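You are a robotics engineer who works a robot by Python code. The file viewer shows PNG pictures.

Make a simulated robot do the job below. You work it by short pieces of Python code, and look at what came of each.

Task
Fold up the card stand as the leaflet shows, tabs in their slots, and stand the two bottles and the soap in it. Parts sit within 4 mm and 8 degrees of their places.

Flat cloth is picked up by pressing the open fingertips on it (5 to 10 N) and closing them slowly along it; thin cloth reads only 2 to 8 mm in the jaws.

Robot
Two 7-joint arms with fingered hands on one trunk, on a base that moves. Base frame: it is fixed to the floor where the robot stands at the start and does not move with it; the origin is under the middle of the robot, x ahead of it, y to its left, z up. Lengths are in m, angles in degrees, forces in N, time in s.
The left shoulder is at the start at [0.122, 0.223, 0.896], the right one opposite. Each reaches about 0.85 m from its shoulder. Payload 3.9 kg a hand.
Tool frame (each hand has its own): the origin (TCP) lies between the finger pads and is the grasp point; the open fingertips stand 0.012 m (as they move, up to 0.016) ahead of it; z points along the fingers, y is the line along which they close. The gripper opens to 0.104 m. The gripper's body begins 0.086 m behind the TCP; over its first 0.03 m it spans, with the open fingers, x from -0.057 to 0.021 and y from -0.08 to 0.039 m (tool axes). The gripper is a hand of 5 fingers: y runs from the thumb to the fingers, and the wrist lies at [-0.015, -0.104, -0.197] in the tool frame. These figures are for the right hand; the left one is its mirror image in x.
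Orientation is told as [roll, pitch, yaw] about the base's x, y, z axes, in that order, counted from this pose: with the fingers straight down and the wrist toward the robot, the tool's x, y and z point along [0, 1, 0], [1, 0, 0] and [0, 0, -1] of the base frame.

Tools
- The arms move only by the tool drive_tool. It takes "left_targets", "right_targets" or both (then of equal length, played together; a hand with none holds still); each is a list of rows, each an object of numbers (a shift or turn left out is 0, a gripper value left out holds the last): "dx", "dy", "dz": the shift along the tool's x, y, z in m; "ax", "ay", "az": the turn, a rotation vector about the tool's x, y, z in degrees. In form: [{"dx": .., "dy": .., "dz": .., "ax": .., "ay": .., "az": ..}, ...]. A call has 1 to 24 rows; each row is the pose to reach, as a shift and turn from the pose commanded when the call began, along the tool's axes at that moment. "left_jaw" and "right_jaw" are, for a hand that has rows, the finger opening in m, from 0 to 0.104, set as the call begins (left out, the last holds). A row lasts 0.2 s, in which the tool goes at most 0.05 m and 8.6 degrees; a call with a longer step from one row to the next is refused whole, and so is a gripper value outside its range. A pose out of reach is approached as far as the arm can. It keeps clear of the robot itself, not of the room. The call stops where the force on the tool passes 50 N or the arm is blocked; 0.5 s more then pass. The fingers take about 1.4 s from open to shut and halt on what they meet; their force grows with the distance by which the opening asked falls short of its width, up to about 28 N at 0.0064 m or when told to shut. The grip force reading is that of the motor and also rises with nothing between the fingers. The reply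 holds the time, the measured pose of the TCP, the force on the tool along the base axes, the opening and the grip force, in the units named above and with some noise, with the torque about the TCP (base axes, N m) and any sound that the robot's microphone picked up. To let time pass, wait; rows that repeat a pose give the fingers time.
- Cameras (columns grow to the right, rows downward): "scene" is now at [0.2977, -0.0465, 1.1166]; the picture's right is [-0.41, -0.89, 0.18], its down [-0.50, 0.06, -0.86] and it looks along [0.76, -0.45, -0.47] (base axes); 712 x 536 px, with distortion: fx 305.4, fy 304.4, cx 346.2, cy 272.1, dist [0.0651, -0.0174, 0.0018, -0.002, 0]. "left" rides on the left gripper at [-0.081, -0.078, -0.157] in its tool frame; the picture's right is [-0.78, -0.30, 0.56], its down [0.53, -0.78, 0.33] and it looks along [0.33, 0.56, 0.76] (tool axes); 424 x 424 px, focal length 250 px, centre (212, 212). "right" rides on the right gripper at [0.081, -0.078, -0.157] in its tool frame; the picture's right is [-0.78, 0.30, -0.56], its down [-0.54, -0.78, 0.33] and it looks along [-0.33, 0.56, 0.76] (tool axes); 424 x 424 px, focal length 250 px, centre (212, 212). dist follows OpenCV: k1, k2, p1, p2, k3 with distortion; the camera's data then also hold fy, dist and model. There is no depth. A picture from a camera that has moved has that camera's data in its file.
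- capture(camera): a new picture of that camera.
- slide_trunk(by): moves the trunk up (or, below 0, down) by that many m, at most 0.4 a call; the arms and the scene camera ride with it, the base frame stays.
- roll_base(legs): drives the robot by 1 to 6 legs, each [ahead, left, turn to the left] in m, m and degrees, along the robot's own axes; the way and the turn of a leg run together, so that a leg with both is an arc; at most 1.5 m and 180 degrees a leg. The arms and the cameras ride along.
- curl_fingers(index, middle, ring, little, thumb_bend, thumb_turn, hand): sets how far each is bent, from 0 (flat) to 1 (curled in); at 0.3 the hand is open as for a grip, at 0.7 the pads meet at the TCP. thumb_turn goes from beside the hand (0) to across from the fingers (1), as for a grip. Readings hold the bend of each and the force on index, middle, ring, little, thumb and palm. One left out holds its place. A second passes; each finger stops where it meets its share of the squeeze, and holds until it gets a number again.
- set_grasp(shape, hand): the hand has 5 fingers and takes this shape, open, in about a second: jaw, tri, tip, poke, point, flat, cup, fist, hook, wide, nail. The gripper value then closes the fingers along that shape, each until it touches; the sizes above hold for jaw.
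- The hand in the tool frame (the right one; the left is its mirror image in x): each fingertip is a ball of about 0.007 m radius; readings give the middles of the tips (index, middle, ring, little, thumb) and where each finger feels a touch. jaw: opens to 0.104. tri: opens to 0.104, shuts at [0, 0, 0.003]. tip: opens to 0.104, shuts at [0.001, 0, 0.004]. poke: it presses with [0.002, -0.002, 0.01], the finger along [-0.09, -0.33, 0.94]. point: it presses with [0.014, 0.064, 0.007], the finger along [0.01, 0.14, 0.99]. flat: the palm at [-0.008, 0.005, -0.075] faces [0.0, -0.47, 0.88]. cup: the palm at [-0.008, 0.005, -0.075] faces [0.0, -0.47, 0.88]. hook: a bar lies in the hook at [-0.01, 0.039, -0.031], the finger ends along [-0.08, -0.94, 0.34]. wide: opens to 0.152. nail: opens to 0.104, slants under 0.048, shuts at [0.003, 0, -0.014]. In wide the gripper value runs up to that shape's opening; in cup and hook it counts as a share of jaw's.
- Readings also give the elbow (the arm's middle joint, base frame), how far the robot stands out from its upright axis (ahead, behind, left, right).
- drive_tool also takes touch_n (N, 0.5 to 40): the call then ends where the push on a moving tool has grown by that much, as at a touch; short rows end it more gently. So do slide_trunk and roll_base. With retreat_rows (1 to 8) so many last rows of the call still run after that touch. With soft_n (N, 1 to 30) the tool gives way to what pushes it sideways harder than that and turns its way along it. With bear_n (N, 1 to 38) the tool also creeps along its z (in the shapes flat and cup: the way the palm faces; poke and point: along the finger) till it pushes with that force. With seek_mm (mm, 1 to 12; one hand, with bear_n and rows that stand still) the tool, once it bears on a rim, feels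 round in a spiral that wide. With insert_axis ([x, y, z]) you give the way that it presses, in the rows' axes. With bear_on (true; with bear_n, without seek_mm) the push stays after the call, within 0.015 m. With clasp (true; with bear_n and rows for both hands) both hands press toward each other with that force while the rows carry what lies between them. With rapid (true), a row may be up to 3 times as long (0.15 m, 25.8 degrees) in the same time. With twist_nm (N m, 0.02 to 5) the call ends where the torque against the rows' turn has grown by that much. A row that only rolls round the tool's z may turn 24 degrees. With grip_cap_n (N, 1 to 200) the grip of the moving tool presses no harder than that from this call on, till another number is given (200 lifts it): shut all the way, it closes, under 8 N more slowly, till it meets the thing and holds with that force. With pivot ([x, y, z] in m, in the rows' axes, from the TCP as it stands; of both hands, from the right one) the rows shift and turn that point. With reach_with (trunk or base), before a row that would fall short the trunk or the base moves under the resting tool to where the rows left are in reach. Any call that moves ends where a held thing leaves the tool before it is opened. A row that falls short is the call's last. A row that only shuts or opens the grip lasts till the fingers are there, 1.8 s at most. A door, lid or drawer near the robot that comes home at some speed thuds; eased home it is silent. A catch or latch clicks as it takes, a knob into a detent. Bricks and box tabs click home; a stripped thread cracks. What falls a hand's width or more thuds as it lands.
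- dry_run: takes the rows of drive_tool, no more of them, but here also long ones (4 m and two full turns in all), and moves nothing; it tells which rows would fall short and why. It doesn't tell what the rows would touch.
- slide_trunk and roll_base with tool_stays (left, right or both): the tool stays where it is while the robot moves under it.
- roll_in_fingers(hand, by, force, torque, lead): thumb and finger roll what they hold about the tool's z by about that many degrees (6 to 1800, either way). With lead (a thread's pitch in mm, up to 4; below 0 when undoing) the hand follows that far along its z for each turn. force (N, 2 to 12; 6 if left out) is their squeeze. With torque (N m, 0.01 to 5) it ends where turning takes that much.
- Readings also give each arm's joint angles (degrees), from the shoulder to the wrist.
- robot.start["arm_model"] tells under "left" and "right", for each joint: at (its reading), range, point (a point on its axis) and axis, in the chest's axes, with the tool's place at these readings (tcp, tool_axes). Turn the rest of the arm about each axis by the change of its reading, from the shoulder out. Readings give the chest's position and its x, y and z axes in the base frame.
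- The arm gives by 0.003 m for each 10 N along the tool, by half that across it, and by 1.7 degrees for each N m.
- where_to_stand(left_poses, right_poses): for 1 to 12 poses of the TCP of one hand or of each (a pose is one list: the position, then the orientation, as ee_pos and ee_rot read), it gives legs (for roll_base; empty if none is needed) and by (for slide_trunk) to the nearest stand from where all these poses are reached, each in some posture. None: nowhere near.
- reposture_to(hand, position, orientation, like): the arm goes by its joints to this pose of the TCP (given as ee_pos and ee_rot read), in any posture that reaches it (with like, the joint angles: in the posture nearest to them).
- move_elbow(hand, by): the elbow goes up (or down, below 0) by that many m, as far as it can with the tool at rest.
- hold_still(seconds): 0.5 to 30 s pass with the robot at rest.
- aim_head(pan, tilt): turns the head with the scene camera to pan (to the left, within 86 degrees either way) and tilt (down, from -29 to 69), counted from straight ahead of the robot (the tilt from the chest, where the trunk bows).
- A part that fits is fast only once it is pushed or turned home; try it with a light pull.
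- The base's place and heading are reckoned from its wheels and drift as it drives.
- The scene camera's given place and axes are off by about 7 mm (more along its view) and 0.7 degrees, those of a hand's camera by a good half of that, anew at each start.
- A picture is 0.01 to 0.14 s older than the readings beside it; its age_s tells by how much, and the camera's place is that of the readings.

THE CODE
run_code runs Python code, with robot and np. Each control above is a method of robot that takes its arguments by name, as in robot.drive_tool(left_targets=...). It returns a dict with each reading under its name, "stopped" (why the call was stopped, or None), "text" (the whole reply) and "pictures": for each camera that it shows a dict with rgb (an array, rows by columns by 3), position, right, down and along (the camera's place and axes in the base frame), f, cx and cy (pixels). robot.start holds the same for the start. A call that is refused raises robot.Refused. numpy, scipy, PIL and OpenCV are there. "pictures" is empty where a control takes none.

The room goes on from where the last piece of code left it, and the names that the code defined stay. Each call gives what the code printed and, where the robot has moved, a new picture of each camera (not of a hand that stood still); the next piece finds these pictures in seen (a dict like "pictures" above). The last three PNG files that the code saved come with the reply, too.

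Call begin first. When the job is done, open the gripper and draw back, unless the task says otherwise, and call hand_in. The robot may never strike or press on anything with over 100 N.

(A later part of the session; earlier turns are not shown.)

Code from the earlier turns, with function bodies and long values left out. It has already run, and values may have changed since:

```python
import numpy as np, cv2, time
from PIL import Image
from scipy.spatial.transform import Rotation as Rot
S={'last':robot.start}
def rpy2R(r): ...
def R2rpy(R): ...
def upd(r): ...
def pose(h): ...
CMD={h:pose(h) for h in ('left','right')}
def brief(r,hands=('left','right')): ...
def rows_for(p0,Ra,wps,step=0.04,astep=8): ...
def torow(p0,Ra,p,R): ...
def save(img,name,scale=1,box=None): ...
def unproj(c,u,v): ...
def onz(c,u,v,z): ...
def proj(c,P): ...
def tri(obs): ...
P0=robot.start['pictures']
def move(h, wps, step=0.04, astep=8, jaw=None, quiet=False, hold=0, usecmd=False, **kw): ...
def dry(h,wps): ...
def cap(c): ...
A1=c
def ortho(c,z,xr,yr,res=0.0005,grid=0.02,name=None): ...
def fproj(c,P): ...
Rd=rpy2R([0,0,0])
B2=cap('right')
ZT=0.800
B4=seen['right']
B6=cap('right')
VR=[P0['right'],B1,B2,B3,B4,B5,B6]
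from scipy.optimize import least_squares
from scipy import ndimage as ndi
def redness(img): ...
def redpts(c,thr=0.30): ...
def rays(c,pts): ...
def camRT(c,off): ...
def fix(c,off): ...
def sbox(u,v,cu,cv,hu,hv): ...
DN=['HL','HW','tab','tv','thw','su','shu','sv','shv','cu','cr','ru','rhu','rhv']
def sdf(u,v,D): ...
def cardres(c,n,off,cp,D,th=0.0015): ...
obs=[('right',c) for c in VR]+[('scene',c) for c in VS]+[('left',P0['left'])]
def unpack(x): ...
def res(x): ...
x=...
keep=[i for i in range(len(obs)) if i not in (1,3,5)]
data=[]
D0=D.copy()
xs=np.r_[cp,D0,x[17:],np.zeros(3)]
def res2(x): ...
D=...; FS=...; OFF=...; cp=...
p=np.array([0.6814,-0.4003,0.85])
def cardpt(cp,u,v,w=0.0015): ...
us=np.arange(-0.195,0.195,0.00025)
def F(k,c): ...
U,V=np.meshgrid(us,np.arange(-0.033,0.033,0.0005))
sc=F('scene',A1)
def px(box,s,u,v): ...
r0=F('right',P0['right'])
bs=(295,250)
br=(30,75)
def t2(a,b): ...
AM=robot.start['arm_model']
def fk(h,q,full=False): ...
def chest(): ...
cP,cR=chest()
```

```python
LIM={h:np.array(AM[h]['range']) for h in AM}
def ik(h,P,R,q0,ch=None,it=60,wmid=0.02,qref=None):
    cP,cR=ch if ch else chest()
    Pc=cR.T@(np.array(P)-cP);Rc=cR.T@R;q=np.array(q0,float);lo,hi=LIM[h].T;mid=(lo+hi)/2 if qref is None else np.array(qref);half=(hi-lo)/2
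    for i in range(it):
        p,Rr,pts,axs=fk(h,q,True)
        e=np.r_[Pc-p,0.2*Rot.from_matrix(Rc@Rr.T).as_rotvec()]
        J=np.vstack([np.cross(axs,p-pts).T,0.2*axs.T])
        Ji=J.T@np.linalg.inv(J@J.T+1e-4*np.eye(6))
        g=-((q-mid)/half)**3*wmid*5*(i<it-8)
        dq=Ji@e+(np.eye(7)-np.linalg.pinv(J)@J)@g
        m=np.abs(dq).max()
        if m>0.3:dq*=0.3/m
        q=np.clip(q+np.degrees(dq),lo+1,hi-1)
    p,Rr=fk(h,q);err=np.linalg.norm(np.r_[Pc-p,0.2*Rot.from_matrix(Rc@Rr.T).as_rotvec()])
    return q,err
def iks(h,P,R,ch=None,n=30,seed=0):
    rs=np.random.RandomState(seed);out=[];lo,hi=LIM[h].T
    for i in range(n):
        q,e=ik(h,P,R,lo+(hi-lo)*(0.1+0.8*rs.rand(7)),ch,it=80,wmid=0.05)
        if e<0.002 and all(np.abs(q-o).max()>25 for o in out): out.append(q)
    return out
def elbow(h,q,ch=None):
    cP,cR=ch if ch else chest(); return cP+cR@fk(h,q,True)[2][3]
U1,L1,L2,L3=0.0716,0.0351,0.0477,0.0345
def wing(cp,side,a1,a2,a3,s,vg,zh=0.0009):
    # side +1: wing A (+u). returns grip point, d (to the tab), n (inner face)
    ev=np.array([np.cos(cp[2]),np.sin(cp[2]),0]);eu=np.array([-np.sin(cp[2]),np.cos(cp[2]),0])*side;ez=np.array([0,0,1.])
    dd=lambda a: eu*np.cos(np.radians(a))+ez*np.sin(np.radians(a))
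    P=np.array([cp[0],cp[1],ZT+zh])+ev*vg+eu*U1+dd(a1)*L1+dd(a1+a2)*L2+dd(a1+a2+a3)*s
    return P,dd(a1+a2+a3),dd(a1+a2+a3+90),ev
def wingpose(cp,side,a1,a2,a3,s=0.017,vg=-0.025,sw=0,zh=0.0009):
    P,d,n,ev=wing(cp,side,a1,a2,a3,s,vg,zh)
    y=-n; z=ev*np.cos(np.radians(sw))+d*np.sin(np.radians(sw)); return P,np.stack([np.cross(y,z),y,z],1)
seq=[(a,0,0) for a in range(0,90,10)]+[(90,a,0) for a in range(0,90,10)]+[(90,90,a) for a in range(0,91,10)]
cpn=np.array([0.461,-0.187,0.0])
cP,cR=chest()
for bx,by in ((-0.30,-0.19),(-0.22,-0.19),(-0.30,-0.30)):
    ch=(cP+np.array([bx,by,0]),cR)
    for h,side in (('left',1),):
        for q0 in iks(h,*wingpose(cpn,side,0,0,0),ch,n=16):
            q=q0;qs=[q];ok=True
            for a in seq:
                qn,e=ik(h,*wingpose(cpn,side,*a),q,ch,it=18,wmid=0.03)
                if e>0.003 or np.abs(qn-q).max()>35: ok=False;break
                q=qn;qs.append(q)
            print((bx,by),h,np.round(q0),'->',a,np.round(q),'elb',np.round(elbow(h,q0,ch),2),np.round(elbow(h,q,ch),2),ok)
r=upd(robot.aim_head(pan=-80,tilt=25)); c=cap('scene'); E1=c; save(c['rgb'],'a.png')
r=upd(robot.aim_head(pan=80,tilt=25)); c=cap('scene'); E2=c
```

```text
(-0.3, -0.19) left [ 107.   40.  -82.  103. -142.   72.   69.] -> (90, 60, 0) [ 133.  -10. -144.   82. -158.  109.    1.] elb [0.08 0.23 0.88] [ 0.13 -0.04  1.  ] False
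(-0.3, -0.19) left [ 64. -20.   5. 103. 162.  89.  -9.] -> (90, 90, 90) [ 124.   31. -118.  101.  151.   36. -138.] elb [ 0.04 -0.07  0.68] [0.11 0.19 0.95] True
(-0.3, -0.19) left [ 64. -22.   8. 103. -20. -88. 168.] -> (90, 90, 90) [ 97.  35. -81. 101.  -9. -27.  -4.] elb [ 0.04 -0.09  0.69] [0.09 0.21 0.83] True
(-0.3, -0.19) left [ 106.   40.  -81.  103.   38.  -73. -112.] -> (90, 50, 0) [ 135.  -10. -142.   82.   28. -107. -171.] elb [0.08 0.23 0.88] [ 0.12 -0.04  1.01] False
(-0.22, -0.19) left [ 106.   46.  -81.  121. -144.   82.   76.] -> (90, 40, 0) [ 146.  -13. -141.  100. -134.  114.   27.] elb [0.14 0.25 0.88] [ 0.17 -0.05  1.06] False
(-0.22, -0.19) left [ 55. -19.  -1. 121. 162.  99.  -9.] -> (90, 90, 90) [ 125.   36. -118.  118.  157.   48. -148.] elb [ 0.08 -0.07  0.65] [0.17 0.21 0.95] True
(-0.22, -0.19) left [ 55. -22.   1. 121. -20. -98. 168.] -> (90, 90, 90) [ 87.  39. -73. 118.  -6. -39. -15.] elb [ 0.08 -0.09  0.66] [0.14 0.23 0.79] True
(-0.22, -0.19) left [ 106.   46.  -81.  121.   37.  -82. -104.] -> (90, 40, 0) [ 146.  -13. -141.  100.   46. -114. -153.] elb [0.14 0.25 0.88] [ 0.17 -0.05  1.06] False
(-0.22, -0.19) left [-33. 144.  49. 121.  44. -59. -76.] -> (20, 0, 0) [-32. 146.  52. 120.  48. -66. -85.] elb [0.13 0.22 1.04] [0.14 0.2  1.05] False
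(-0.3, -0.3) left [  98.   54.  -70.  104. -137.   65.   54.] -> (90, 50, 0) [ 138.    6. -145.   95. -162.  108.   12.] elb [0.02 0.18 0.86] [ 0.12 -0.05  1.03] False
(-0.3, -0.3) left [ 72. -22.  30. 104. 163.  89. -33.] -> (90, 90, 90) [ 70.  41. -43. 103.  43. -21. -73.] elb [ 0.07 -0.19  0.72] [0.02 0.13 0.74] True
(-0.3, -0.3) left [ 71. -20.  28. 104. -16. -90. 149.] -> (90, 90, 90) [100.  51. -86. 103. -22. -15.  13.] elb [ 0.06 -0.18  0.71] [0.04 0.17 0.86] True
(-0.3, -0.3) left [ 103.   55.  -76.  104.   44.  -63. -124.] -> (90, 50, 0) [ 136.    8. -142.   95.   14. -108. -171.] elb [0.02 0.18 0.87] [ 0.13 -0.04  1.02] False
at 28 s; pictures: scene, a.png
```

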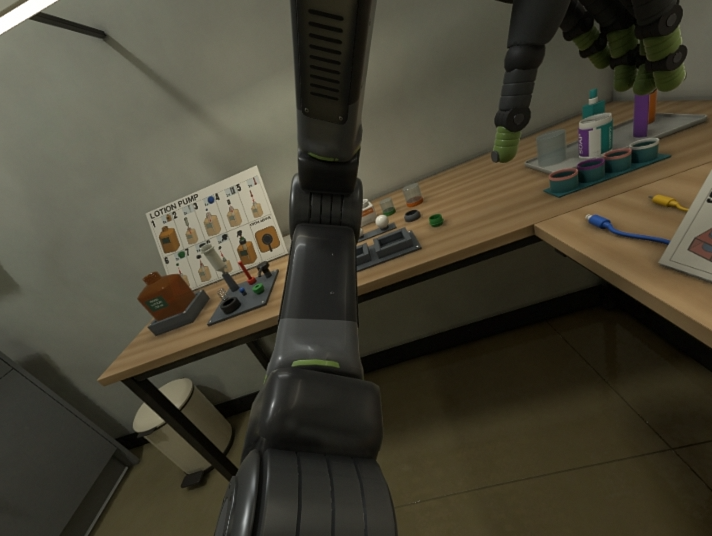

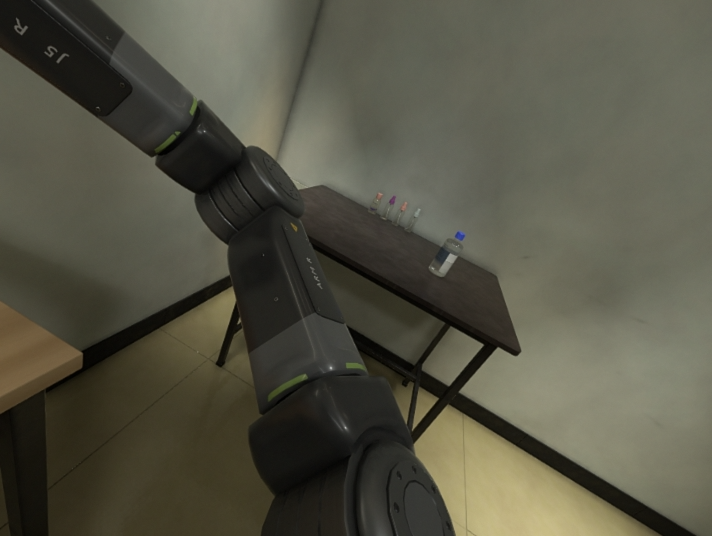

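```python
e1,e2=F('scene',E1),F('scene',E2)
print('dark corner',tri([(F('scene',P0['scene']),616,327),(sc,693,277)]))
for z in (0.75,0.8): print(z,[onz(e1,*p,z) for p in ((518,352),(303,233),(497,276))], onz(F('scene',P0['scene']),616,327,z))
print('legs',onz(e1,218,365,0),onz(F('scene',P0['scene']),516,505,0))
print('left bench',[onz(e2,*p,0.8) for p in ((100,380),(535,224))],'cab',[onz(e2,*p,0) for p in ((135,462),(85,535))],'bin',onz(e2,195,480,0))
def track(h,ch,poses,q0,wmid=0.03):
    q=q0;qs=[]
    for P,R in poses:
        qn,e=ik(h,P,R,q,ch,it=14,wmid=wmid)
        if e>0.003 or (qs and np.abs(qn-q).max()>35): return qs,False
        q=qn;qs.append(q)
    return qs,True
t0=time.time()
for bx,by,dz in ((-0.33,-0.40,0),(-0.33,-0.33,0.1),(-0.38,-0.3,0.0),(-0.33,-0.19,0.1)):
    ch=(cP+np.array([bx,by,dz]),cR)
    for sw in (0,20):
        poses=[wingpose(cpn,1,*a,sw=sw) for a in seq]
        for q0 in iks('left',*poses[0],ch,n=10):
            qs,ok=track('left',ch,poses,q0)
            if qs: print((bx,by,dz,sw),np.round(qs[0]),'->',seq[len(qs)-1],np.round(qs[-1]),'elb',np.round(elbow('left',q0,ch)-[bx,by,0],2),ok)
print(time.time()-t0)
```

```text
dark corner (array([ 0.6638, -1.4085,  0.5921]), [0.0057, 0.0057])
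0.75 [array([-0.331 , -0.8637,  0.75  ]), array([ 0.3577, -0.9756,  0.75  ]), array([-0.444 , -1.4658,  0.75  ])] [ 0.5599 -1.0077  0.75  ]
0.8 [array([-0.2603, -0.764 ,  0.8   ]), array([ 0.3374, -0.8611,  0.8   ]), array([-0.3584, -1.2865,  0.8   ])] [ 0.5247 -0.8787  0.8   ]
legs [ 0.5046 -1.0321  0.    ] [ 0.4958 -1.0427  0.    ]
left bench [array([-0.4173,  0.7608,  0.8   ]), array([0.5671, 0.5996, 0.8   ])] cab [array([-1.2055,  1.3499,  0.    ]), array([-1.2982,  1.0709,  0.    ])] bin [-0.792   1.0856  0.    ]
(-0.33, -0.4, 0, 0) [  96.   59.  -65.   91. -127.   54.   36.] -> (70, 0, 0) [ 120.   45.  -98.   97. -163.   86.   19.] elb [0.3  0.5  0.86] False
(-0.33, -0.4, 0, 0) [ 87. -17.  53.  91. -20. -85. 130.] -> (90, 90, 90) [ 108.   58.  -96.   92. -110.  -10.  107.] elb [0.41 0.14 0.78] True
(-0.33, -0.4, 0, 0) [ 102.   60.  -74.   91.   55.  -51. -141.] -> (90, 40, 0) [ 135.   23. -143.   93.    2.  -99. -171.] elb [0.3  0.5  0.87] False
(-0.33, -0.4, 0, 20) [ 105.   52.  -79.   91. -141.   68.   65.] -> (50, 0, 0) [ 122.   42. -107.   92. -163.   87.   54.] elb [0.34 0.47 0.88] False
(-0.33, -0.4, 0, 20) [ 80. -19.  38.  91. 148.  75. -22.] -> (90, 90, 90) [ 131.   54. -118.   88.  -16.    8.   38.] elb [0.39 0.13 0.75] True
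(-0.33, -0.4, 0, 20) [ 103.   52.  -75.   91.   38.  -70. -117.] -> (90, 30, 0) [ 108.   38. -108.   87.  -37.  -91. -171.] elb [0.34 0.47 0.87] False
(-0.33, -0.4, 0, 20) [-35. 138.  40.  91.  54. -46. -90.] -> (30, 0, 0) [-35. 145.  39.  92.  42. -65. -98.] elb [0.34 0.43 1.02] False
(-0.33, -0.33, 0.1, 0) [  83.   51.  -64.   93. -146.   52.   50.] -> (90, 20, 0) [ 125.   11. -141.   85. -163.  101.   28.] elb [0.32 0.47 0.9 ] False
(-0.33, -0.33, 0.1, 0) [ 66. -18.  35.  93.  -9. -74. 144.] -> (90, 90, 90) [ 82.  47. -74.  88. -90.  -9.  70.] elb [0.35 0.13 0.78] True
(-0.33, -0.33, 0.1, 0) [  94.   53.  -81.   93.   36.  -48. -122.] -> (90, 40, 0) [ 118.   13. -138.   81.   -1. -106. -171.] elb [0.32 0.47 0.94] False
(-0.33, -0.33, 0.1, 20) [  98.   44.  -86.   90. -153.   67.   80.] -> (90, 0, 0) [ 122.    9. -144.   79. -163.  103.   59.] elb [0.36 0.44 0.94] False
(-0.33, -0.33, 0.1, 20) [ 60. -12.  15.  90. 155.  69.   2.] -> (90, 90, 90) [ 108.   47. -101.   89.   17.   -3.   -7.] elb [0.33 0.16 0.76] True
(-0.33, -0.33, 0.1, 20) [  92.   43.  -77.   90.   24.  -70. -105.] -> (90, 30, 0) [  93.   25. -103.   74.  -45.  -96. -170.] elb [0.36 0.43 0.92] False
(-0.38, -0.3, 0.0, 0) [ 105.   44.  -77.   82. -133.   56.   47.] -> (90, 40, 0) [ 132.    2. -146.   73. -163.   93.    9.] elb [0.37 0.44 0.87] False
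(-0.38, -0.3, 0.0, 0) [ 83. -21.  38.  82. -21. -76. 147.] -> (90, 90, 90) [104.  41. -89.  82. -59.  -7.  54.] elb [0.4  0.12 0.76] True
(-0.38, -0.3, 0.0, 0) [ 106.   44.  -79.   82.   48.  -55. -132.] -> (90, 30, 0) [ 129.    8. -134.   74.   13.  -94. -171.] elb [0.37 0.44 0.88] False
(-0.38, -0.3, 0.0, 20) [ 114.   35.  -91.   78. -139.   69.   73.] -> (90, 10, 0) [ 128.    4. -143.   69. -163.   94.   43.] elb [0.4  0.39 0.91] False
(-0.38, -0.3, 0.0, 20) [ 79. -19.  23.  78. 144.  72.  -0.] -> (90, 90, 90) [ 131.   35. -121.   78.   22.    3.    9.] elb [0.39 0.12 0.75] True
(-0.38, -0.3, 0.0, 20) [ 106.   34.  -78.   78.   35.  -73. -113.] -> (90, 30, 0) [ 109.   18. -111.   68.  -29.  -91. -170.] elb [0.4  0.39 0.87] False
(-0.33, -0.19, 0.1, 0) [  95.   36.  -82.   93. -153.   62.   70.] -> (90, 40, 0) [ 118.  -12. -145.   64. -160.  105.   10.] elb [0.39 0.4  0.92] False
(-0.33, -0.19, 0.1, 0) [ 57. -22.  12.  93. -18. -70. 167.] -> (90, 90, 90) [ 87.  30. -82.  86. -40. -20.  19.] elb [0.31 0.1  0.76] True
(-0.33, -0.19, 0.1, 0) [  95.   36.  -82.   93.   27.  -62. -110.] -> (90, 30, 0) [ 114.   -6. -131.   66.   11. -106. -171.] elb [0.39 0.4  0.92] False
(-0.33, -0.19, 0.1, 20) [ 108.   24. -100.   85. -148.   75.   95.] -> (90, 10, 0) [ 115.  -11. -145.   60. -158.  105.   45.] elb [0.43 0.34 0.97] False
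(-0.33, -0.19, 0.1, 20) [ 59. -16.  -5.  85. 146.  74.  24.] -> (90, 90, 90) [ 81.  26. -60.  87.  37. -30. -54.] elb [0.32 0.13 0.76] True
(-0.33, -0.19, 0.1, 20) [ 95.  24. -81.  85.  21. -81. -97.] -> (90, 30, 0) [  96.    2. -111.   58.  -34. -102. -171.] elb [0.41 0.34 0.91] False
10.627063512802124
at 28 s; pictures: none, as the robot has not moved
```

```python
r=upd(robot.aim_head(pan=-20,tilt=18))
for P,o in (([0.544,-0.1466,0.85],[0,0,30]),([0.76,-0.21,0.85],[0,0,30]),([0.657,-0.23,0.81],[0,0,90]),([0.46,-0.19,0.81],[0,0,90]),([0.46,-0.19,0.81],[0,0,0])):
    print(P,o)
    for q in iks('right',P,rpy2R(o),n=14): print('  ',np.round(q),np.round(elbow('right',q),2))
```

```text
[0.544, -0.1466, 0.85] [0, 0, 30]
   [ 121.   52.  -72.  116.  -96.   79. -144.] [ 0.34 -0.47  0.94]
   [-19. 132.  58. 116. 100. -52.  35.] [ 0.28 -0.45  1.07]
   [113.  49. -62. 116.  81. -85.  35.] [ 0.35 -0.46  0.92]
[0.76, -0.21, 0.85] [0, 0, 30]
   [133. -20. 102.  55. 105.  80. 116.] [ 0.42 -0.13  1.01]
   [103.  17. -23.  55.  46. -94. -15.] [ 0.43 -0.31  0.87]
   [110.  26. -49.  55.  68. -83.  -8.] [ 0.42 -0.35  0.9 ]
   [ 102.   -2.   15.   55.    5. -102.  -33.] [ 0.45 -0.22  0.86]
[0.657, -0.23, 0.81] [0, 0, 90]
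   [119.  38. -81.  57. -58.  90. 113.] [ 0.39 -0.41  0.94]
   [137. -13. 119.  57.  88. 106.  56.] [ 0.42 -0.17  1.03]
   [-50. 142.  76.  57. 138. -83. -73.] [ 0.38 -0.41  0.98]
   [ 108.   35.  -55.   57.  103. -100.  -63.] [ 0.4  -0.39  0.89]
[0.46, -0.19, 0.81] [0, 0, 90]
   [ -5. 131.  29. 114. -22.  52. 111.] [ 0.24 -0.46  1.09]
   [115.  64. -72. 114. -59.  78. 143.] [ 0.28 -0.51  0.91]
   [-26. 118.  59. 114. 137. -62. -50.] [ 0.25 -0.5   1.01]
   [ 98.  60. -51. 114. 115. -86. -33.] [ 0.3  -0.5   0.87]
[0.46, -0.19, 0.81] [0, 0, 0]
   [ 123.   60.  -75.  139. -105.   94. -103.] [ 0.3  -0.5   0.94]
   [ -5. 128.  47. 139.  83. -64.  83.] [ 0.23 -0.47  1.08]
   [ -2. 130.  44. 139. -97.  61. -96.] [ 0.23 -0.46  1.1 ]
   [119.  59. -70. 139.  74. -97.  77.] [ 0.3  -0.49  0.93]
at 31 s; pictures: scene
```

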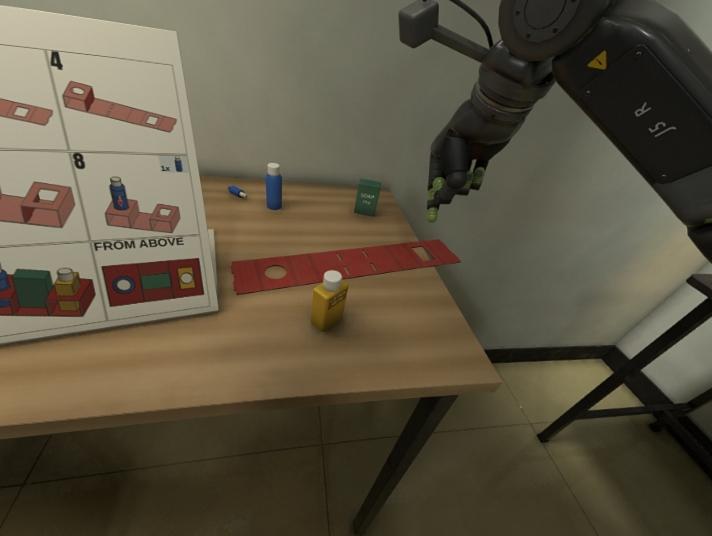

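```python
def go(h,wps,**kw):
    t=dry(h,wps)
    if 'every row is in reach' not in t: print('NOT MOVED:',t); return None
    return move(h,wps,**kw)
def rep(h,P,R,like):
    r=upd(robot.reposture_to(hand=h,position=[float(a) for a in P],orientation=[float(a) for a in R2rpy(R)],like=[float(a) for a in like]))
    CMD[h]=pose(h); brief(r,(h,)); print('  q',r[h+'_joint angles'],'elbow',r[h+'_elbow']); return r
r=go('right',[([0.52,-0.42,1.0],rpy2R([0,-15,0]))])
P=np.array([0.53,-0.38,0.98]);R=rpy2R([0,-15,30])
q,e=ik('right',P,R,[113,49,-62,116,81,-85,35]);print(q,e)
r=rep('right',P,R,q)
r=upd(robot.set_grasp(shape='tri',hand='right')); print(r['right_fingertips'],r['right_bend'])
```

```text
t 32.1 stopped: None
  right [0.5211, -0.4215, 0.9988] [0.1, -14.9, 0.0] F [0.7, 1.0, 0.5] w 0.0001 ff [0.0, 0.1, 0.1, 0.1, 0.0, 0.1]
[109.4721  74.3969 -37.6914  96.8614 100.5124 -86.9656  -3.2337] 1.5517518418588464e-16
t 37.7 stopped: None
  right [0.5297, -0.38, 0.9798] [0.2, -14.9, 29.7] F [0.0, 0.8, 0.4] w 0.0001 ff [0.0, 0.0, 0.1, 0.1, 0.0, 0.1]
  q [112.0, 73.8, -37.3, 96.7, 100.4, -88.9, -2.2] elbow [0.224, -0.5337, 0.9085]
[[0.0069, 0.0537, 0.0046], [-0.0087, 0.0552, 0.0034], [-0.025, -0.008, -0.0551], [-0.0365, -0.0091, -0.0613], [0.0002, -0.0573, 0.0014]] [0.34, 0.33, 0.95, 0.96, 0.33, 0.97]
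at 39 s; pictures: scene, right
```

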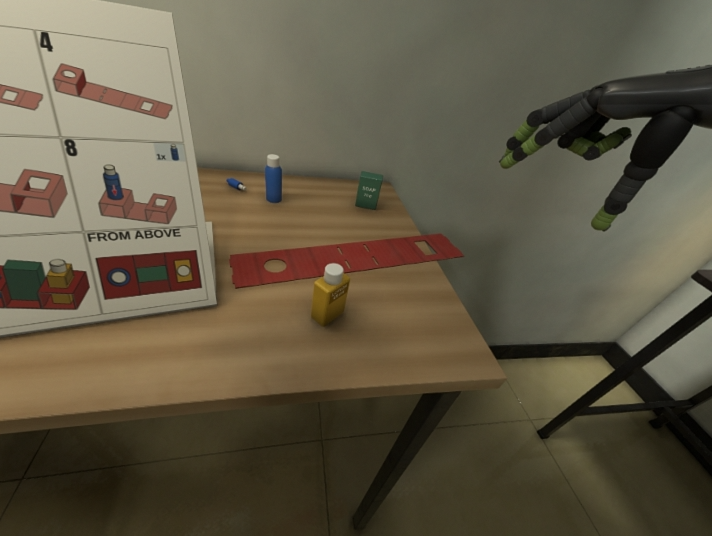

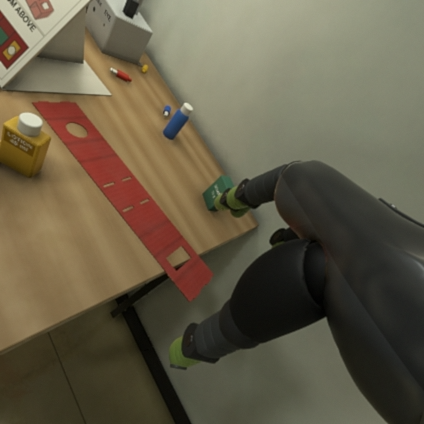

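```python
YB=np.array([0.5442,-0.1466]); Ry=rpy2R([0,0,31])
r=go('right',[([0.544,-0.20,0.94],Ry),([*YB,0.905],Ry)],jaw=0.06,hold=2)
c=F('right',cap('right')); 
def draw(c,segs,name,scale=2.5,box=None,col=(0,255,255)):
    im=Image.fromarray(c['rgb'])
    if box is None: box=(0,0,im.width,im.height)
    im=im.crop(box); im=np.array(im.resize((int(im.width*scale),int(im.height*scale)),Image.BICUBIC))
    for s in segs:
        uv=(fproj(c,s)-np.array(box[:2])+0.5)*scale-0.5
        if len(uv)==1: cv2.circle(im,tuple(int(round(a)) for a in uv[0]),3,col,1)
        else: cv2.polylines(im,[np.round(uv*16).astype(np.int32)],False,col,1,cv2.LINE_AA,4)
    if name: Image.fromarray(im).save(name)
    return im
def circ(cx,cy,z,r): 
    a=np.linspace(0,2*np.pi,33); return np.stack([cx+r*np.cos(a),cy+r*np.sin(a),z+0*a],1)
def rect(cx,cy,z,hx,hy,yaw):
    ca,sa=np.cos(np.radians(yaw)),np.sin(np.radians(yaw))
    return np.array([[cx+a*hx*ca-b*hy*sa,cy+a*hx*sa+b*hy*ca,z] for a,b in ((1,1),(1,-1),(-1,-1),(-1,1),(1,1))])
draw(c,[circ(*YB,0.8776,0.01),rect(*YB,0.862,0.011,0.019,31),rect(*YB,0.8,0.011,0.019,31)],'a.png',4,(80,190,280,400))
print(r['right_fingertips'])
```

```text
t 41.1 stopped: None
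  right [0.544, -0.1471, 0.904] [-0.2, 0.0, 31.2] F [0.2, 0.1, -0.1] w 0.0609 ff [0.0, 0.0, 0.0, 0.0, 0.0, 0.1]
[[0.0089, 0.0372, 0.0042], [-0.0084, 0.0368, 0.0036], [-0.0251, -0.0076, -0.0555], [-0.0358, -0.0089, -0.0605], [0.0005, -0.0382, 0.003]]
at 41 s; pictures: scene, right, a.png
```

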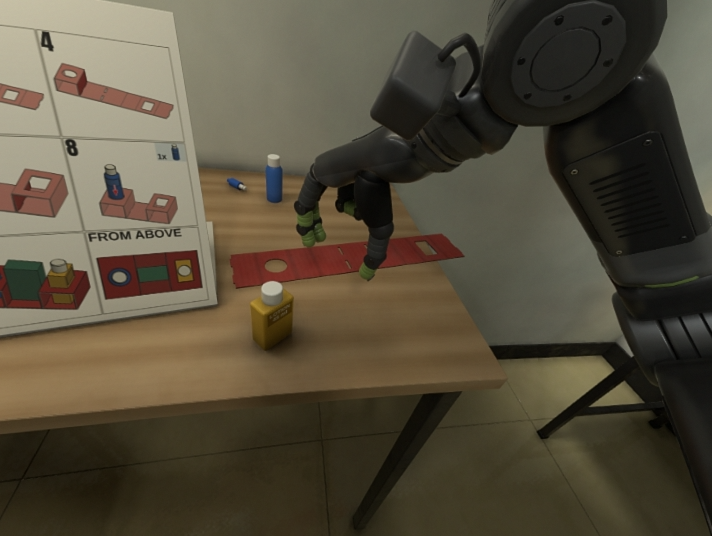

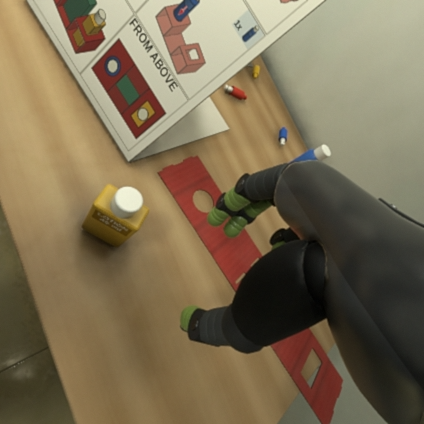

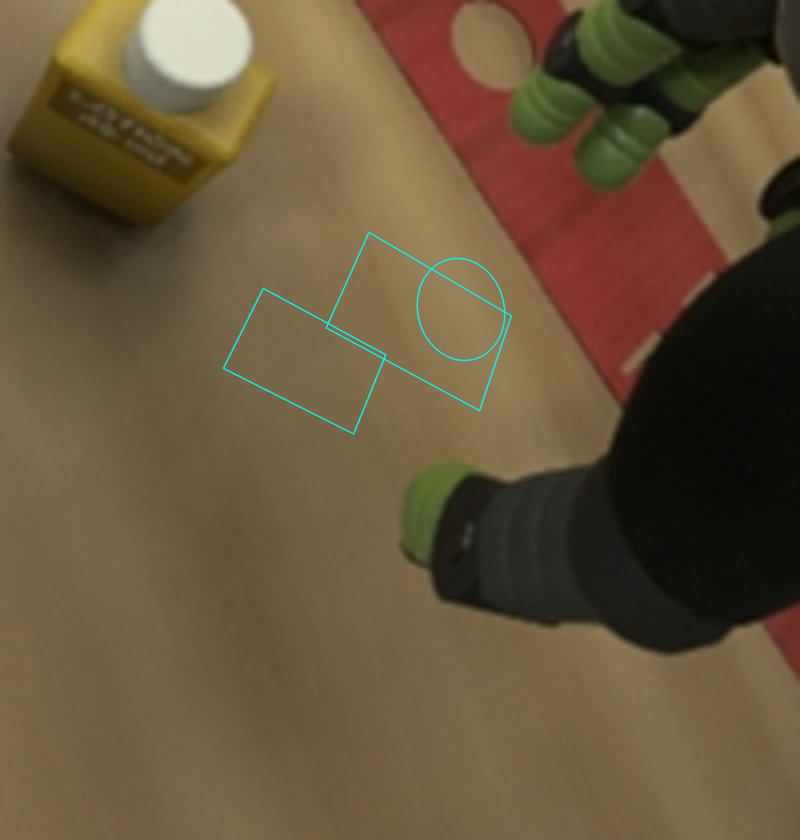

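```python
print(r['text'])
s=F('scene',seen['scene']); h_=F('right',seen['right'])
print('cap',tri([(s,272.3,288),(h_,80+195/4,190+42/4)]))
save(s['rgb'],'a.png',8,(235,275,305,360)); save(h_['rgb'],'b.png',8,(75,175,160,255))
r=upd(robot.hold_still(seconds=2)); s2=F('scene',cap('scene'))
print(np.abs(s2['rgb'][275:360,235:305].astype(int)-s['rgb'][275:360,235:305]).mean())
```

```text
clock: 41.1
left_ee_pos: [0.42, 0.3322, 1.0474]
left_ee_rot: [0.1, 0.1, 0.0]
left_wrist_force: [0.8, 0.0, 0.3]
left_mean force: [-0.04, -0.11, -0.25]
left_wrist_torque: [-0.01, -0.04, -0.01]
left_grip_width: 0.1035
left_finger_force: 0.1
left_shape: jaw
left_bend: [0.3, 0.3, 0.3, 0.3, 0.3, 0.97]
left_finger forces: [0.1, 0.1, 0.0, 0.1, 0.0, 0.0]
left_fingertips: [[-0.0058, 0.0578, 0.0032], [0.0113, 0.0587, 0.0044], [0.0282, 0.0594, -0.0003], [0.0434, 0.057, -0.0183], [0.0001, -0.0595, 0.0024]]
left_joint angles: [159.9, 65.6, -70.9, 104.5, 101.6, -115.6, 42.2]
left_elbow: [0.2217, 0.5144, 1.0097]
right_ee_pos: [0.544, -0.1471, 0.904]
right_ee_rot: [-0.2, 0.0, 31.2]
right_wrist_force: [0.2, 0.1, -0.1]
right_mean force: [-0.16, 0.43, 0.02]
right_wrist_torque: [-0.02, 0.0, 0.04]
right_grip_width: 0.0609
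right_finger_force: 0.1
right_shape: tri
right_bend: [0.47, 0.47, 0.95, 0.96, 0.46, 0.99]
right_finger forces: [0.0, 0.0, 0.0, 0.0, 0.0, 0.1]
right_fingertips: [[0.0089, 0.0372, 0.0042], [-0.0084, 0.0368, 0.0036], [-0.0251, -0.0076, -0.0555], [-0.0358, -0.0089, -0.0605], [0.0005, -0.0382, 0.003]]
right_joint angles: [115.4, 43.2, -50.9, 109.7, 83.6, -96.9, 32.3]
right_elbow: [0.3699, -0.4359, 0.919]
right joints allow a turn about the tool's z of: [160.0, -130.0]
trunk travel left (down, up): [-0.052, 0.339]
robot x, y, heading: [-0.0001, -0.0009, 0.1]
stands out: [0.612, 0.457, 0.586, 0.514]
chest position: [0.0883, 0.0009, 0.9122]
chest axes: [[0.9161, -0.0002, -0.4009], [0.0, 1.0, -0.0006], [0.4009, 0.0006, 0.9161]]
head pan, tilt: [-20.0, 18.0]
cap (array([ 0.5257, -0.0768,  0.8766]), [0.0006, 0.0006])
0.8578151260504202
at 43 s; pictures: scene, a.png, b.png
```

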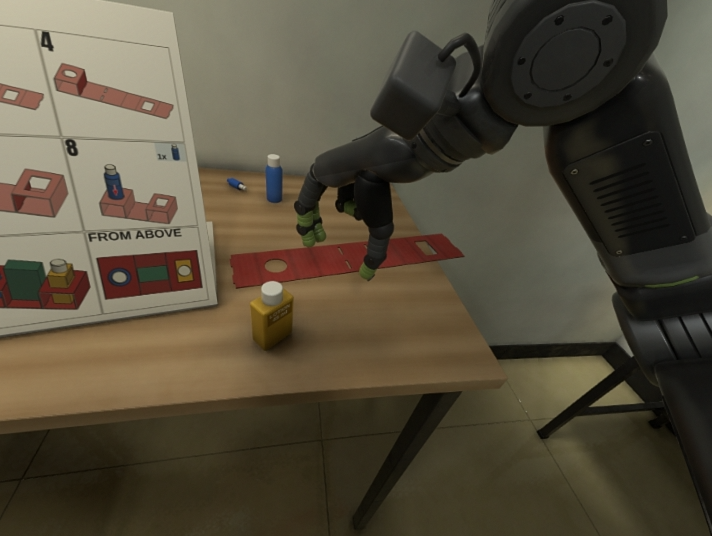

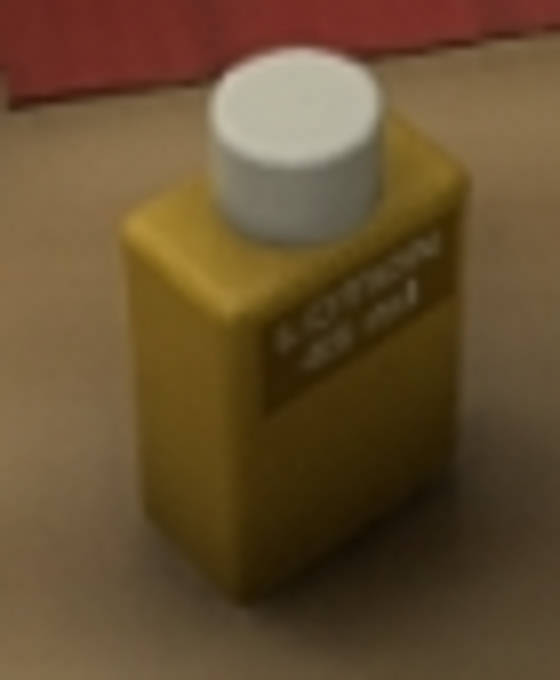

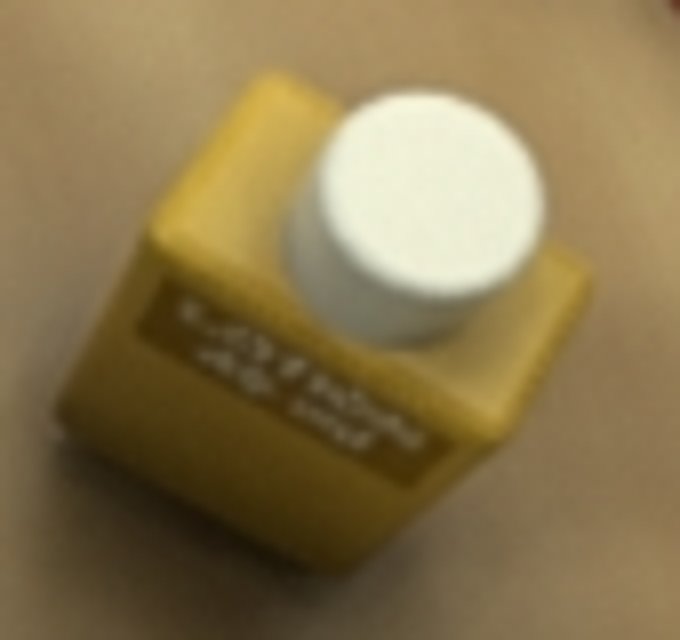

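```python
cs=[onz(h_,*px((75,175),8,*p),0.861) for p in ((268,65),(598,268),(500,447),(145,235))]
print(np.array(cs),np.mean(cs,0)); 
for a,b in ((0,1),(3,2),(3,0),(2,1)):
    d=cs[b]-cs[a]; print(np.linalg.norm(d),np.degrees(np.arctan2(d[1],d[0])))
YB=np.array([0.5257,-0.0768])
r=go('right',[([*YB,0.90],Ry)],jaw=0.055,hold=2)
c=F('right',cap('right')); 
_=draw(c,[circ(*YB,0.8776,0.01),rect(*YB,0.862,0.011,0.019,31),rect(*YB,0.8,0.011,0.019,31)],'a.png',4,(80,190,280,400))
```

```text
[[ 0.5256 -0.0542  0.861 ]
 [ 0.5454 -0.0864  0.861 ]
 [ 0.5259 -0.0985  0.861 ]
 [ 0.5068 -0.0658  0.861 ]] [ 0.5259 -0.0762  0.861 ]
0.03780870532544893 -58.39569120521054
0.037871104993561375 -59.69068549141826
0.02212041900263473 31.54914945303608
0.02297631683677725 31.68268875990357
t 44.2 stopped: None
  right [0.5253, -0.0773, 0.901] [-0.2, 0.1, 31.1] F [0.4, -0.2, 0.2] w 0.0546 ff [0.0, 0.0, 0.0, 0.0, 0.1, 0.0]
at 44 s; pictures: scene, right, a.png
```

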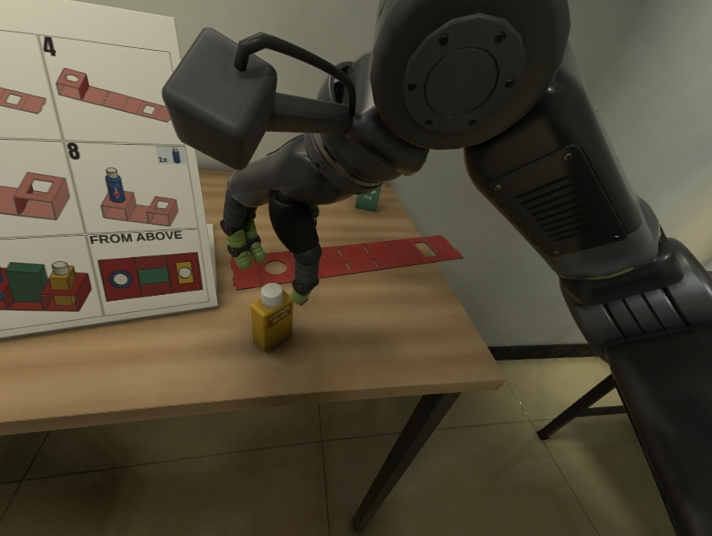

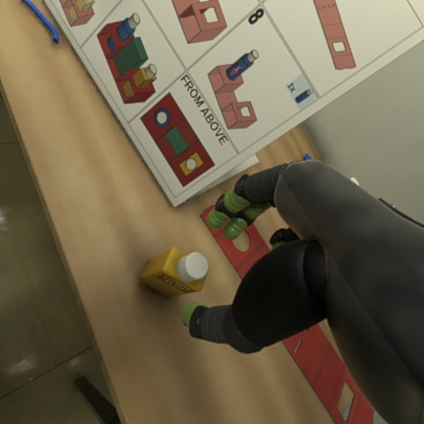

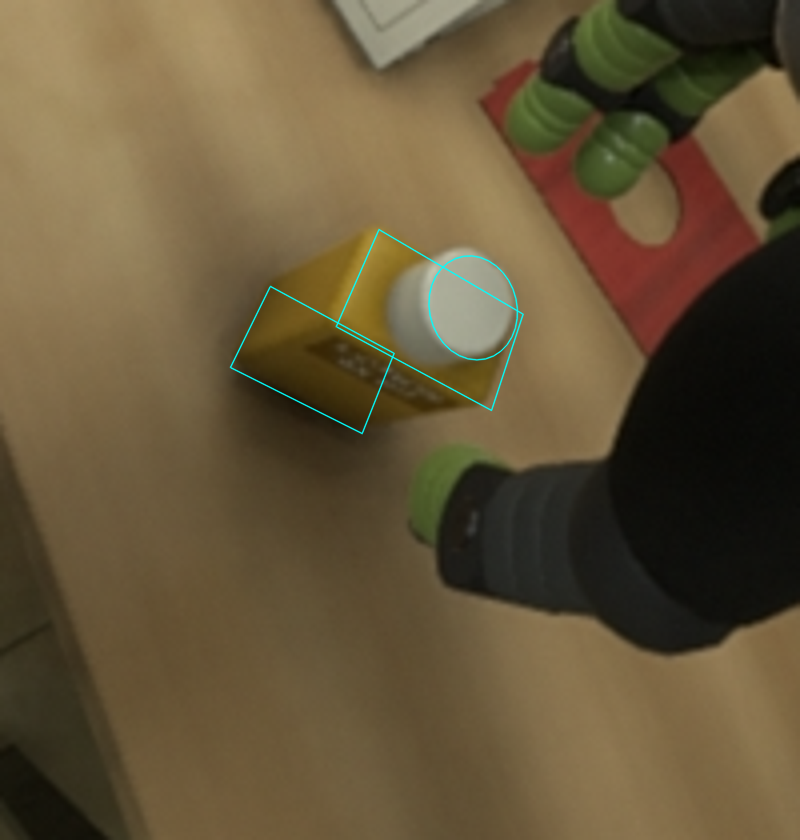

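```python
def jaw(h,w,n=1,**kw):
    r=upd(robot.drive_tool(**{h+'_targets':[{}]*n,h+'_jaw':w},**kw)); brief(r,(h,)); return r
r=move('right',[([*YB,0.852],Ry)],step=0.01,touch_n=3)
if not r['stopped']:
    r=jaw('right',0.0,n=3,grip_cap_n=10)
    print(r['right_fingertips'],r['right_finger_force'])
    r=move('right',[([*YB,0.91],Ry)],step=0.012,hold=2)
    print(r.get('right_mean force'))
```

```text
t 46.5 stopped: None
  right [0.525, -0.0754, 0.8523] [0.1, -0.1, 31.2] F [-0.3, -0.1, -0.2] w 0.0546 ff [0.0, 0.0, 0.1, 0.0, 0.1, 0.0]
t 49.1 stopped: None
  right [0.5249, -0.0753, 0.8527] [0.1, -0.2, 31.2] F [-0.1, 0.1, -0.1] w 0.0179 ff [5.5, 4.3, 0.0, 0.0, 9.7, 0.0]
[[0.0094, 0.015, 0.0044], [-0.0087, 0.0159, 0.0035], [-0.0246, -0.0071, -0.0628], [-0.0364, -0.0075, -0.0697], [-0.0004, -0.0185, 0.003]] 9.5
t 50.6 stopped: None
  right [0.527, -0.0775, 0.9086] [0.2, -0.2, 30.8] F [-0.2, -0.8, -0.3] w 0.0179 ff [5.5, 4.2, 0.0, 0.0, 9.5, 0.1]
[-0.11, 0.07, -0.51]
at 51 s; pictures: scene, right
```

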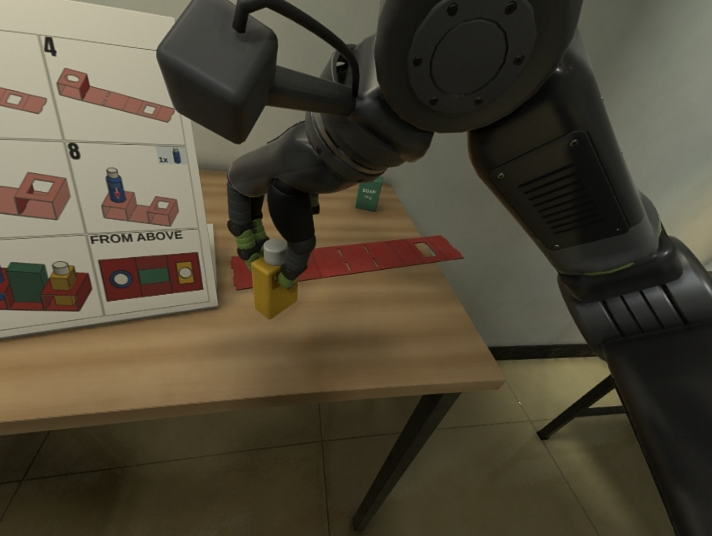

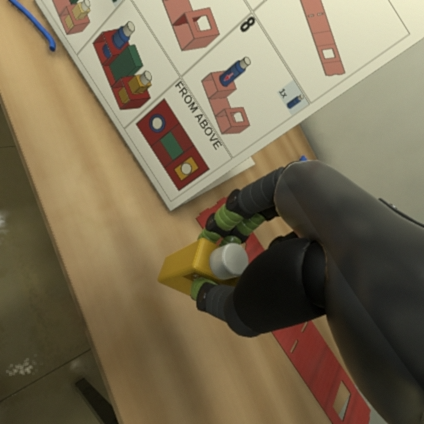

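```python
YP=np.array([0.765,-0.21])
r=go('right',[([0.56,-0.19,0.91],Ry),([*YP,0.91],Ry),([*YP,0.865],Ry)],step=0.025,hold=2)
r=move('right',[([*YP,0.845],Ry)],step=0.0015,touch_n=1.5)
c=F('right',cap('right')); p,_=pose('right')
a=draw(c,[circ(*p[:2],0.8776,0.01),rect(*p[:2],0.862,0.011,0.019,31),rect(*p[:2],0.8,0.011,0.019,31)],'a.png',5,(130,200,280,340))
s=F('scene',cap('scene')); u,v=fproj(s,p)[0].astype(int)
a=draw(s,[circ(*p[:2],0.8776,0.01),rect(*p[:2],0.862,0.011,0.019,31),rect(*p[:2],0.8,0.011,0.019,31)],'b.png',7,(u-50,v-50,u+50,v+50))
```

```text
t 54.4 stopped: None
  right [0.7653, -0.2095, 0.8663] [0.0, 0.2, 30.7] F [0.2, 0.2, -0.3] w 0.018 ff [5.6, 4.1, 0.0, 0.0, 9.8, 0.0]
t 57.2 stopped: stopped in row 12 (right hand): the force on the tool changed by as much as was asked; the commanded pose now lies on the row's line, as far along as the tool got
  right [0.7631, -0.2102, 0.8517] [0.0, 0.3, 31.2] F [0.6, -0.5, 0.9] w 0.018 ff [6.0, 4.1, 0.0, 0.0, 10.2, 0.1]
at 57 s; pictures: scene, right, a.png, b.png
```

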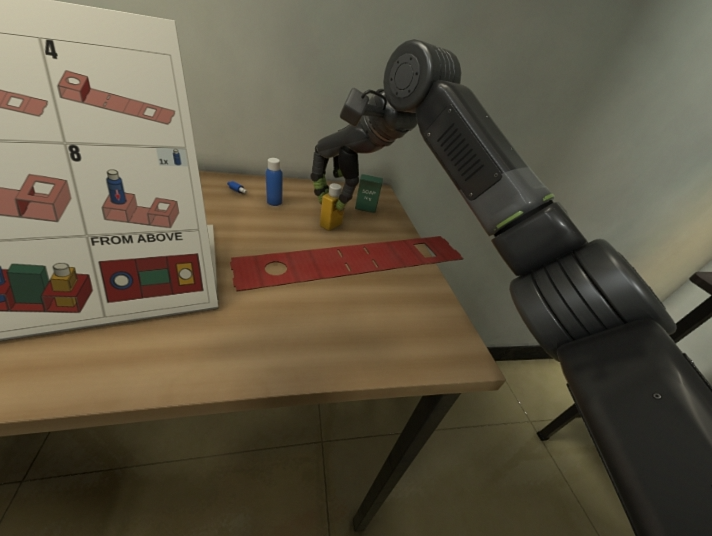

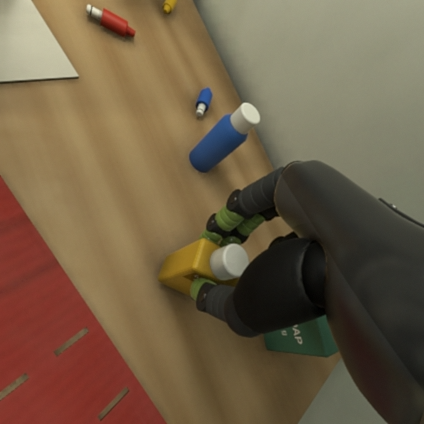

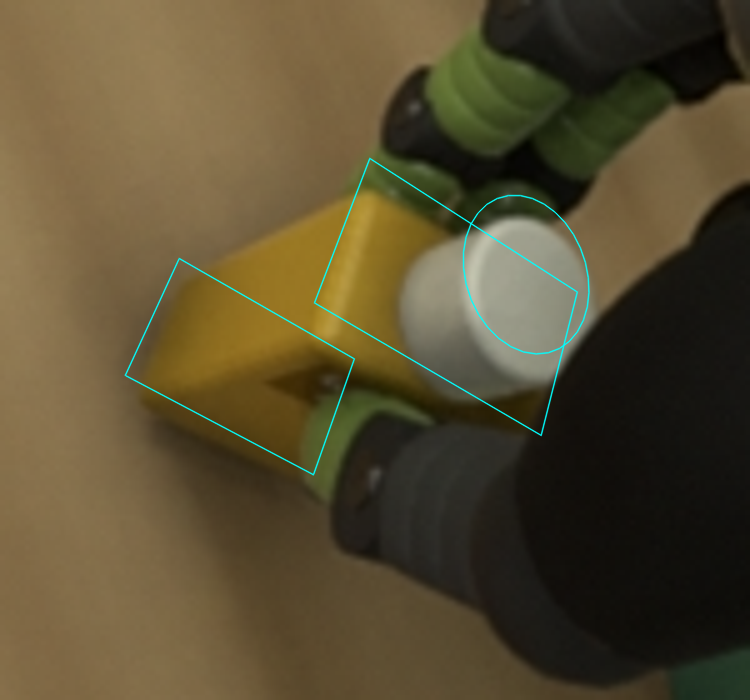

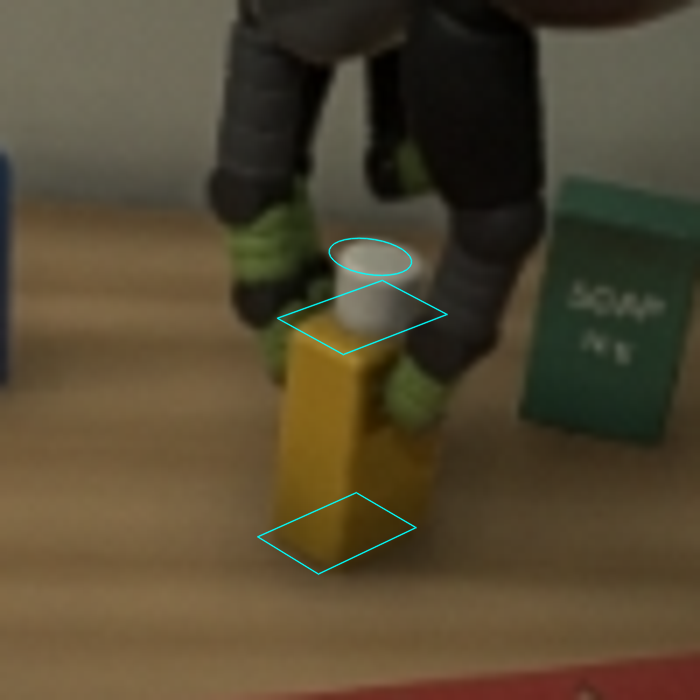

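```python
r=jaw('right',0.05,n=3)
p,_=pose('right')
r=move('right',[([p[0],p[1],0.92],Ry)],step=0.02)
def fitcard(views,cp0,mask=None,tol=0.012):
    dat=[]
    for k,c in views:
        n=rays(c,redpts(c)); e=cardres(c,n,OFF[k],cp0,D); dat.append((k,c,n[np.abs(e)<tol]))
    f=lambda x: np.concatenate([cardres(c,n,OFF[k],x,D)*1000 for k,c,n in dat])
    x=np.array(cp0,float)
    for fs in (5,2,0.5): x=least_squares(f,x,loss='cauchy',f_scale=fs,x_scale=0.001).x
    e=f(x); print('card',x[:2],'yaw %.2f'%np.degrees(x[2]),'med %.2f n %d'%(np.median(np.abs(e)),len(e))); return x
Rs=rpy2R([0,0,92.65])@Rot.from_euler('x',-1.3,degrees=True).as_matrix()
print([ (Rs@np.array(t))[2] for t in ([0.007,0.05,0.004],[0,-0.05,0.002])])
r=go('right',[([0.657,-0.228,0.92],rpy2R([0,0,60])),([0.657,-0.228,0.84],Rs)],jaw=0.095,hold=2)
c=cap('right'); s=cap('scene')
cp1=fitcard([('right',c)],cp); fitcard([('scene',s)],cp)
print(r['right_fingertips'],r['right_joint angles'])
```

```text
t 59.2 stopped: None
  right [0.763, -0.2103, 0.8516] [-0.1, 0.3, 31.2] F [1.0, 0.3, -0.4] w 0.0491 ff [0.0, 0.0, 0.0, 0.1, 0.0, 0.1]
t 60.4 stopped: None
  right [0.7652, -0.2096, 0.9223] [0.3, 0.0, 31.3] F [-0.2, -0.2, 0.7] w 0.0491 ff [0.1, 0.0, 0.0, 0.1, 0.0, 0.1]
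[np.float64(-0.0028646037586517255), np.float64(-0.0031338518972844646)]
t 62.9 stopped: None
  right [0.6554, -0.2293, 0.8381] [-0.2, -1.2, 92.3] F [0.4, -0.6, 0.0] w 0.0934 ff [0.0, 0.0, 0.0, 0.2, 0.0, 0.0]
card [ 0.6589 -0.2287] yaw 2.58 med 0.13 n 670
card [ 0.6573 -0.228 ] yaw 2.68 med 0.43 n 497
[[0.0093, 0.054, 0.0038], [-0.0086, 0.0542, 0.0041], [-0.0253, -0.0067, -0.0572], [-0.0357, -0.0087, -0.0617], [0.0002, -0.0544, 0.002]] [109.0, 31.4, -46.3, 54.3, 99.1, -106.8, -63.0]
at 63 s; pictures: scene, right
```

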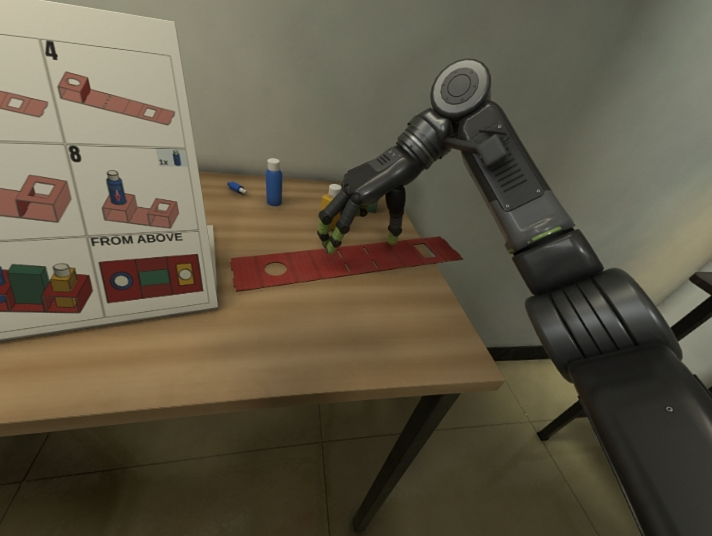

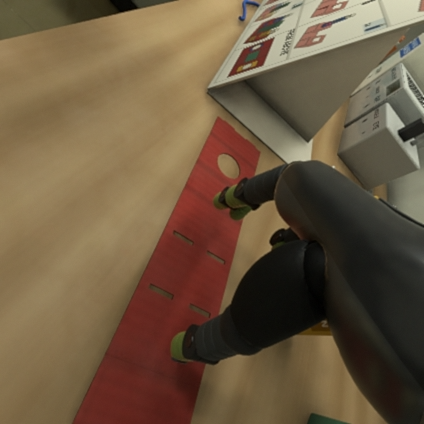

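```python
r=move('right',[([0.657,-0.228,0.82],Rs)],step=0.01)
r=move('right',[([0.657,-0.228,0.805],Rs)],step=0.0015,touch_n=3)
p,R=pose('right')
r=move('right',[(p,R),(p+[-0.04,0,0],R)],step=0.005,bear_n=5,hold=2)
c=cap('right'); s=cap('scene')
cp1=fitcard([('right',c)],cp+[-0.04,0,0],tol=0.03); fitcard([('scene',s)],cp1)
```

```text
t 63.7 stopped: None
  right [0.6587, -0.2266, 0.8202] [-0.1, -1.1, 92.9] F [0.5, -0.6, 0.2] w 0.0934 ff [0.0, 0.0, 0.0, 0.1, 0.1, 0.0]
t 65.7 stopped: stopped in row 8 (right hand): the force on the tool changed by as much as was asked; the commanded pose now lies on the row's line, as far along as the tool got
  right [0.6566, -0.2264, 0.8139] [-0.1, -1.2, 92.9] F [0.5, -0.5, 1.4] w 0.0932 ff [0.0, 0.6, 0.0, 0.0, 0.5, 0.0]
t 68.7 stopped: None
  right [0.6189, -0.2261, 0.8127] [0.1, -1.4, 92.2] F [0.7, -0.4, 5.5] w 0.0946 ff [0.0, 1.9, 0.1, 0.1, 4.0, 0.0]
card [ 0.6208 -0.2274] yaw -0.50 med 0.58 n 854
card [ 0.6197 -0.2263] yaw -0.48 med 0.40 n 516
at 69 s; pictures: scene, right
```

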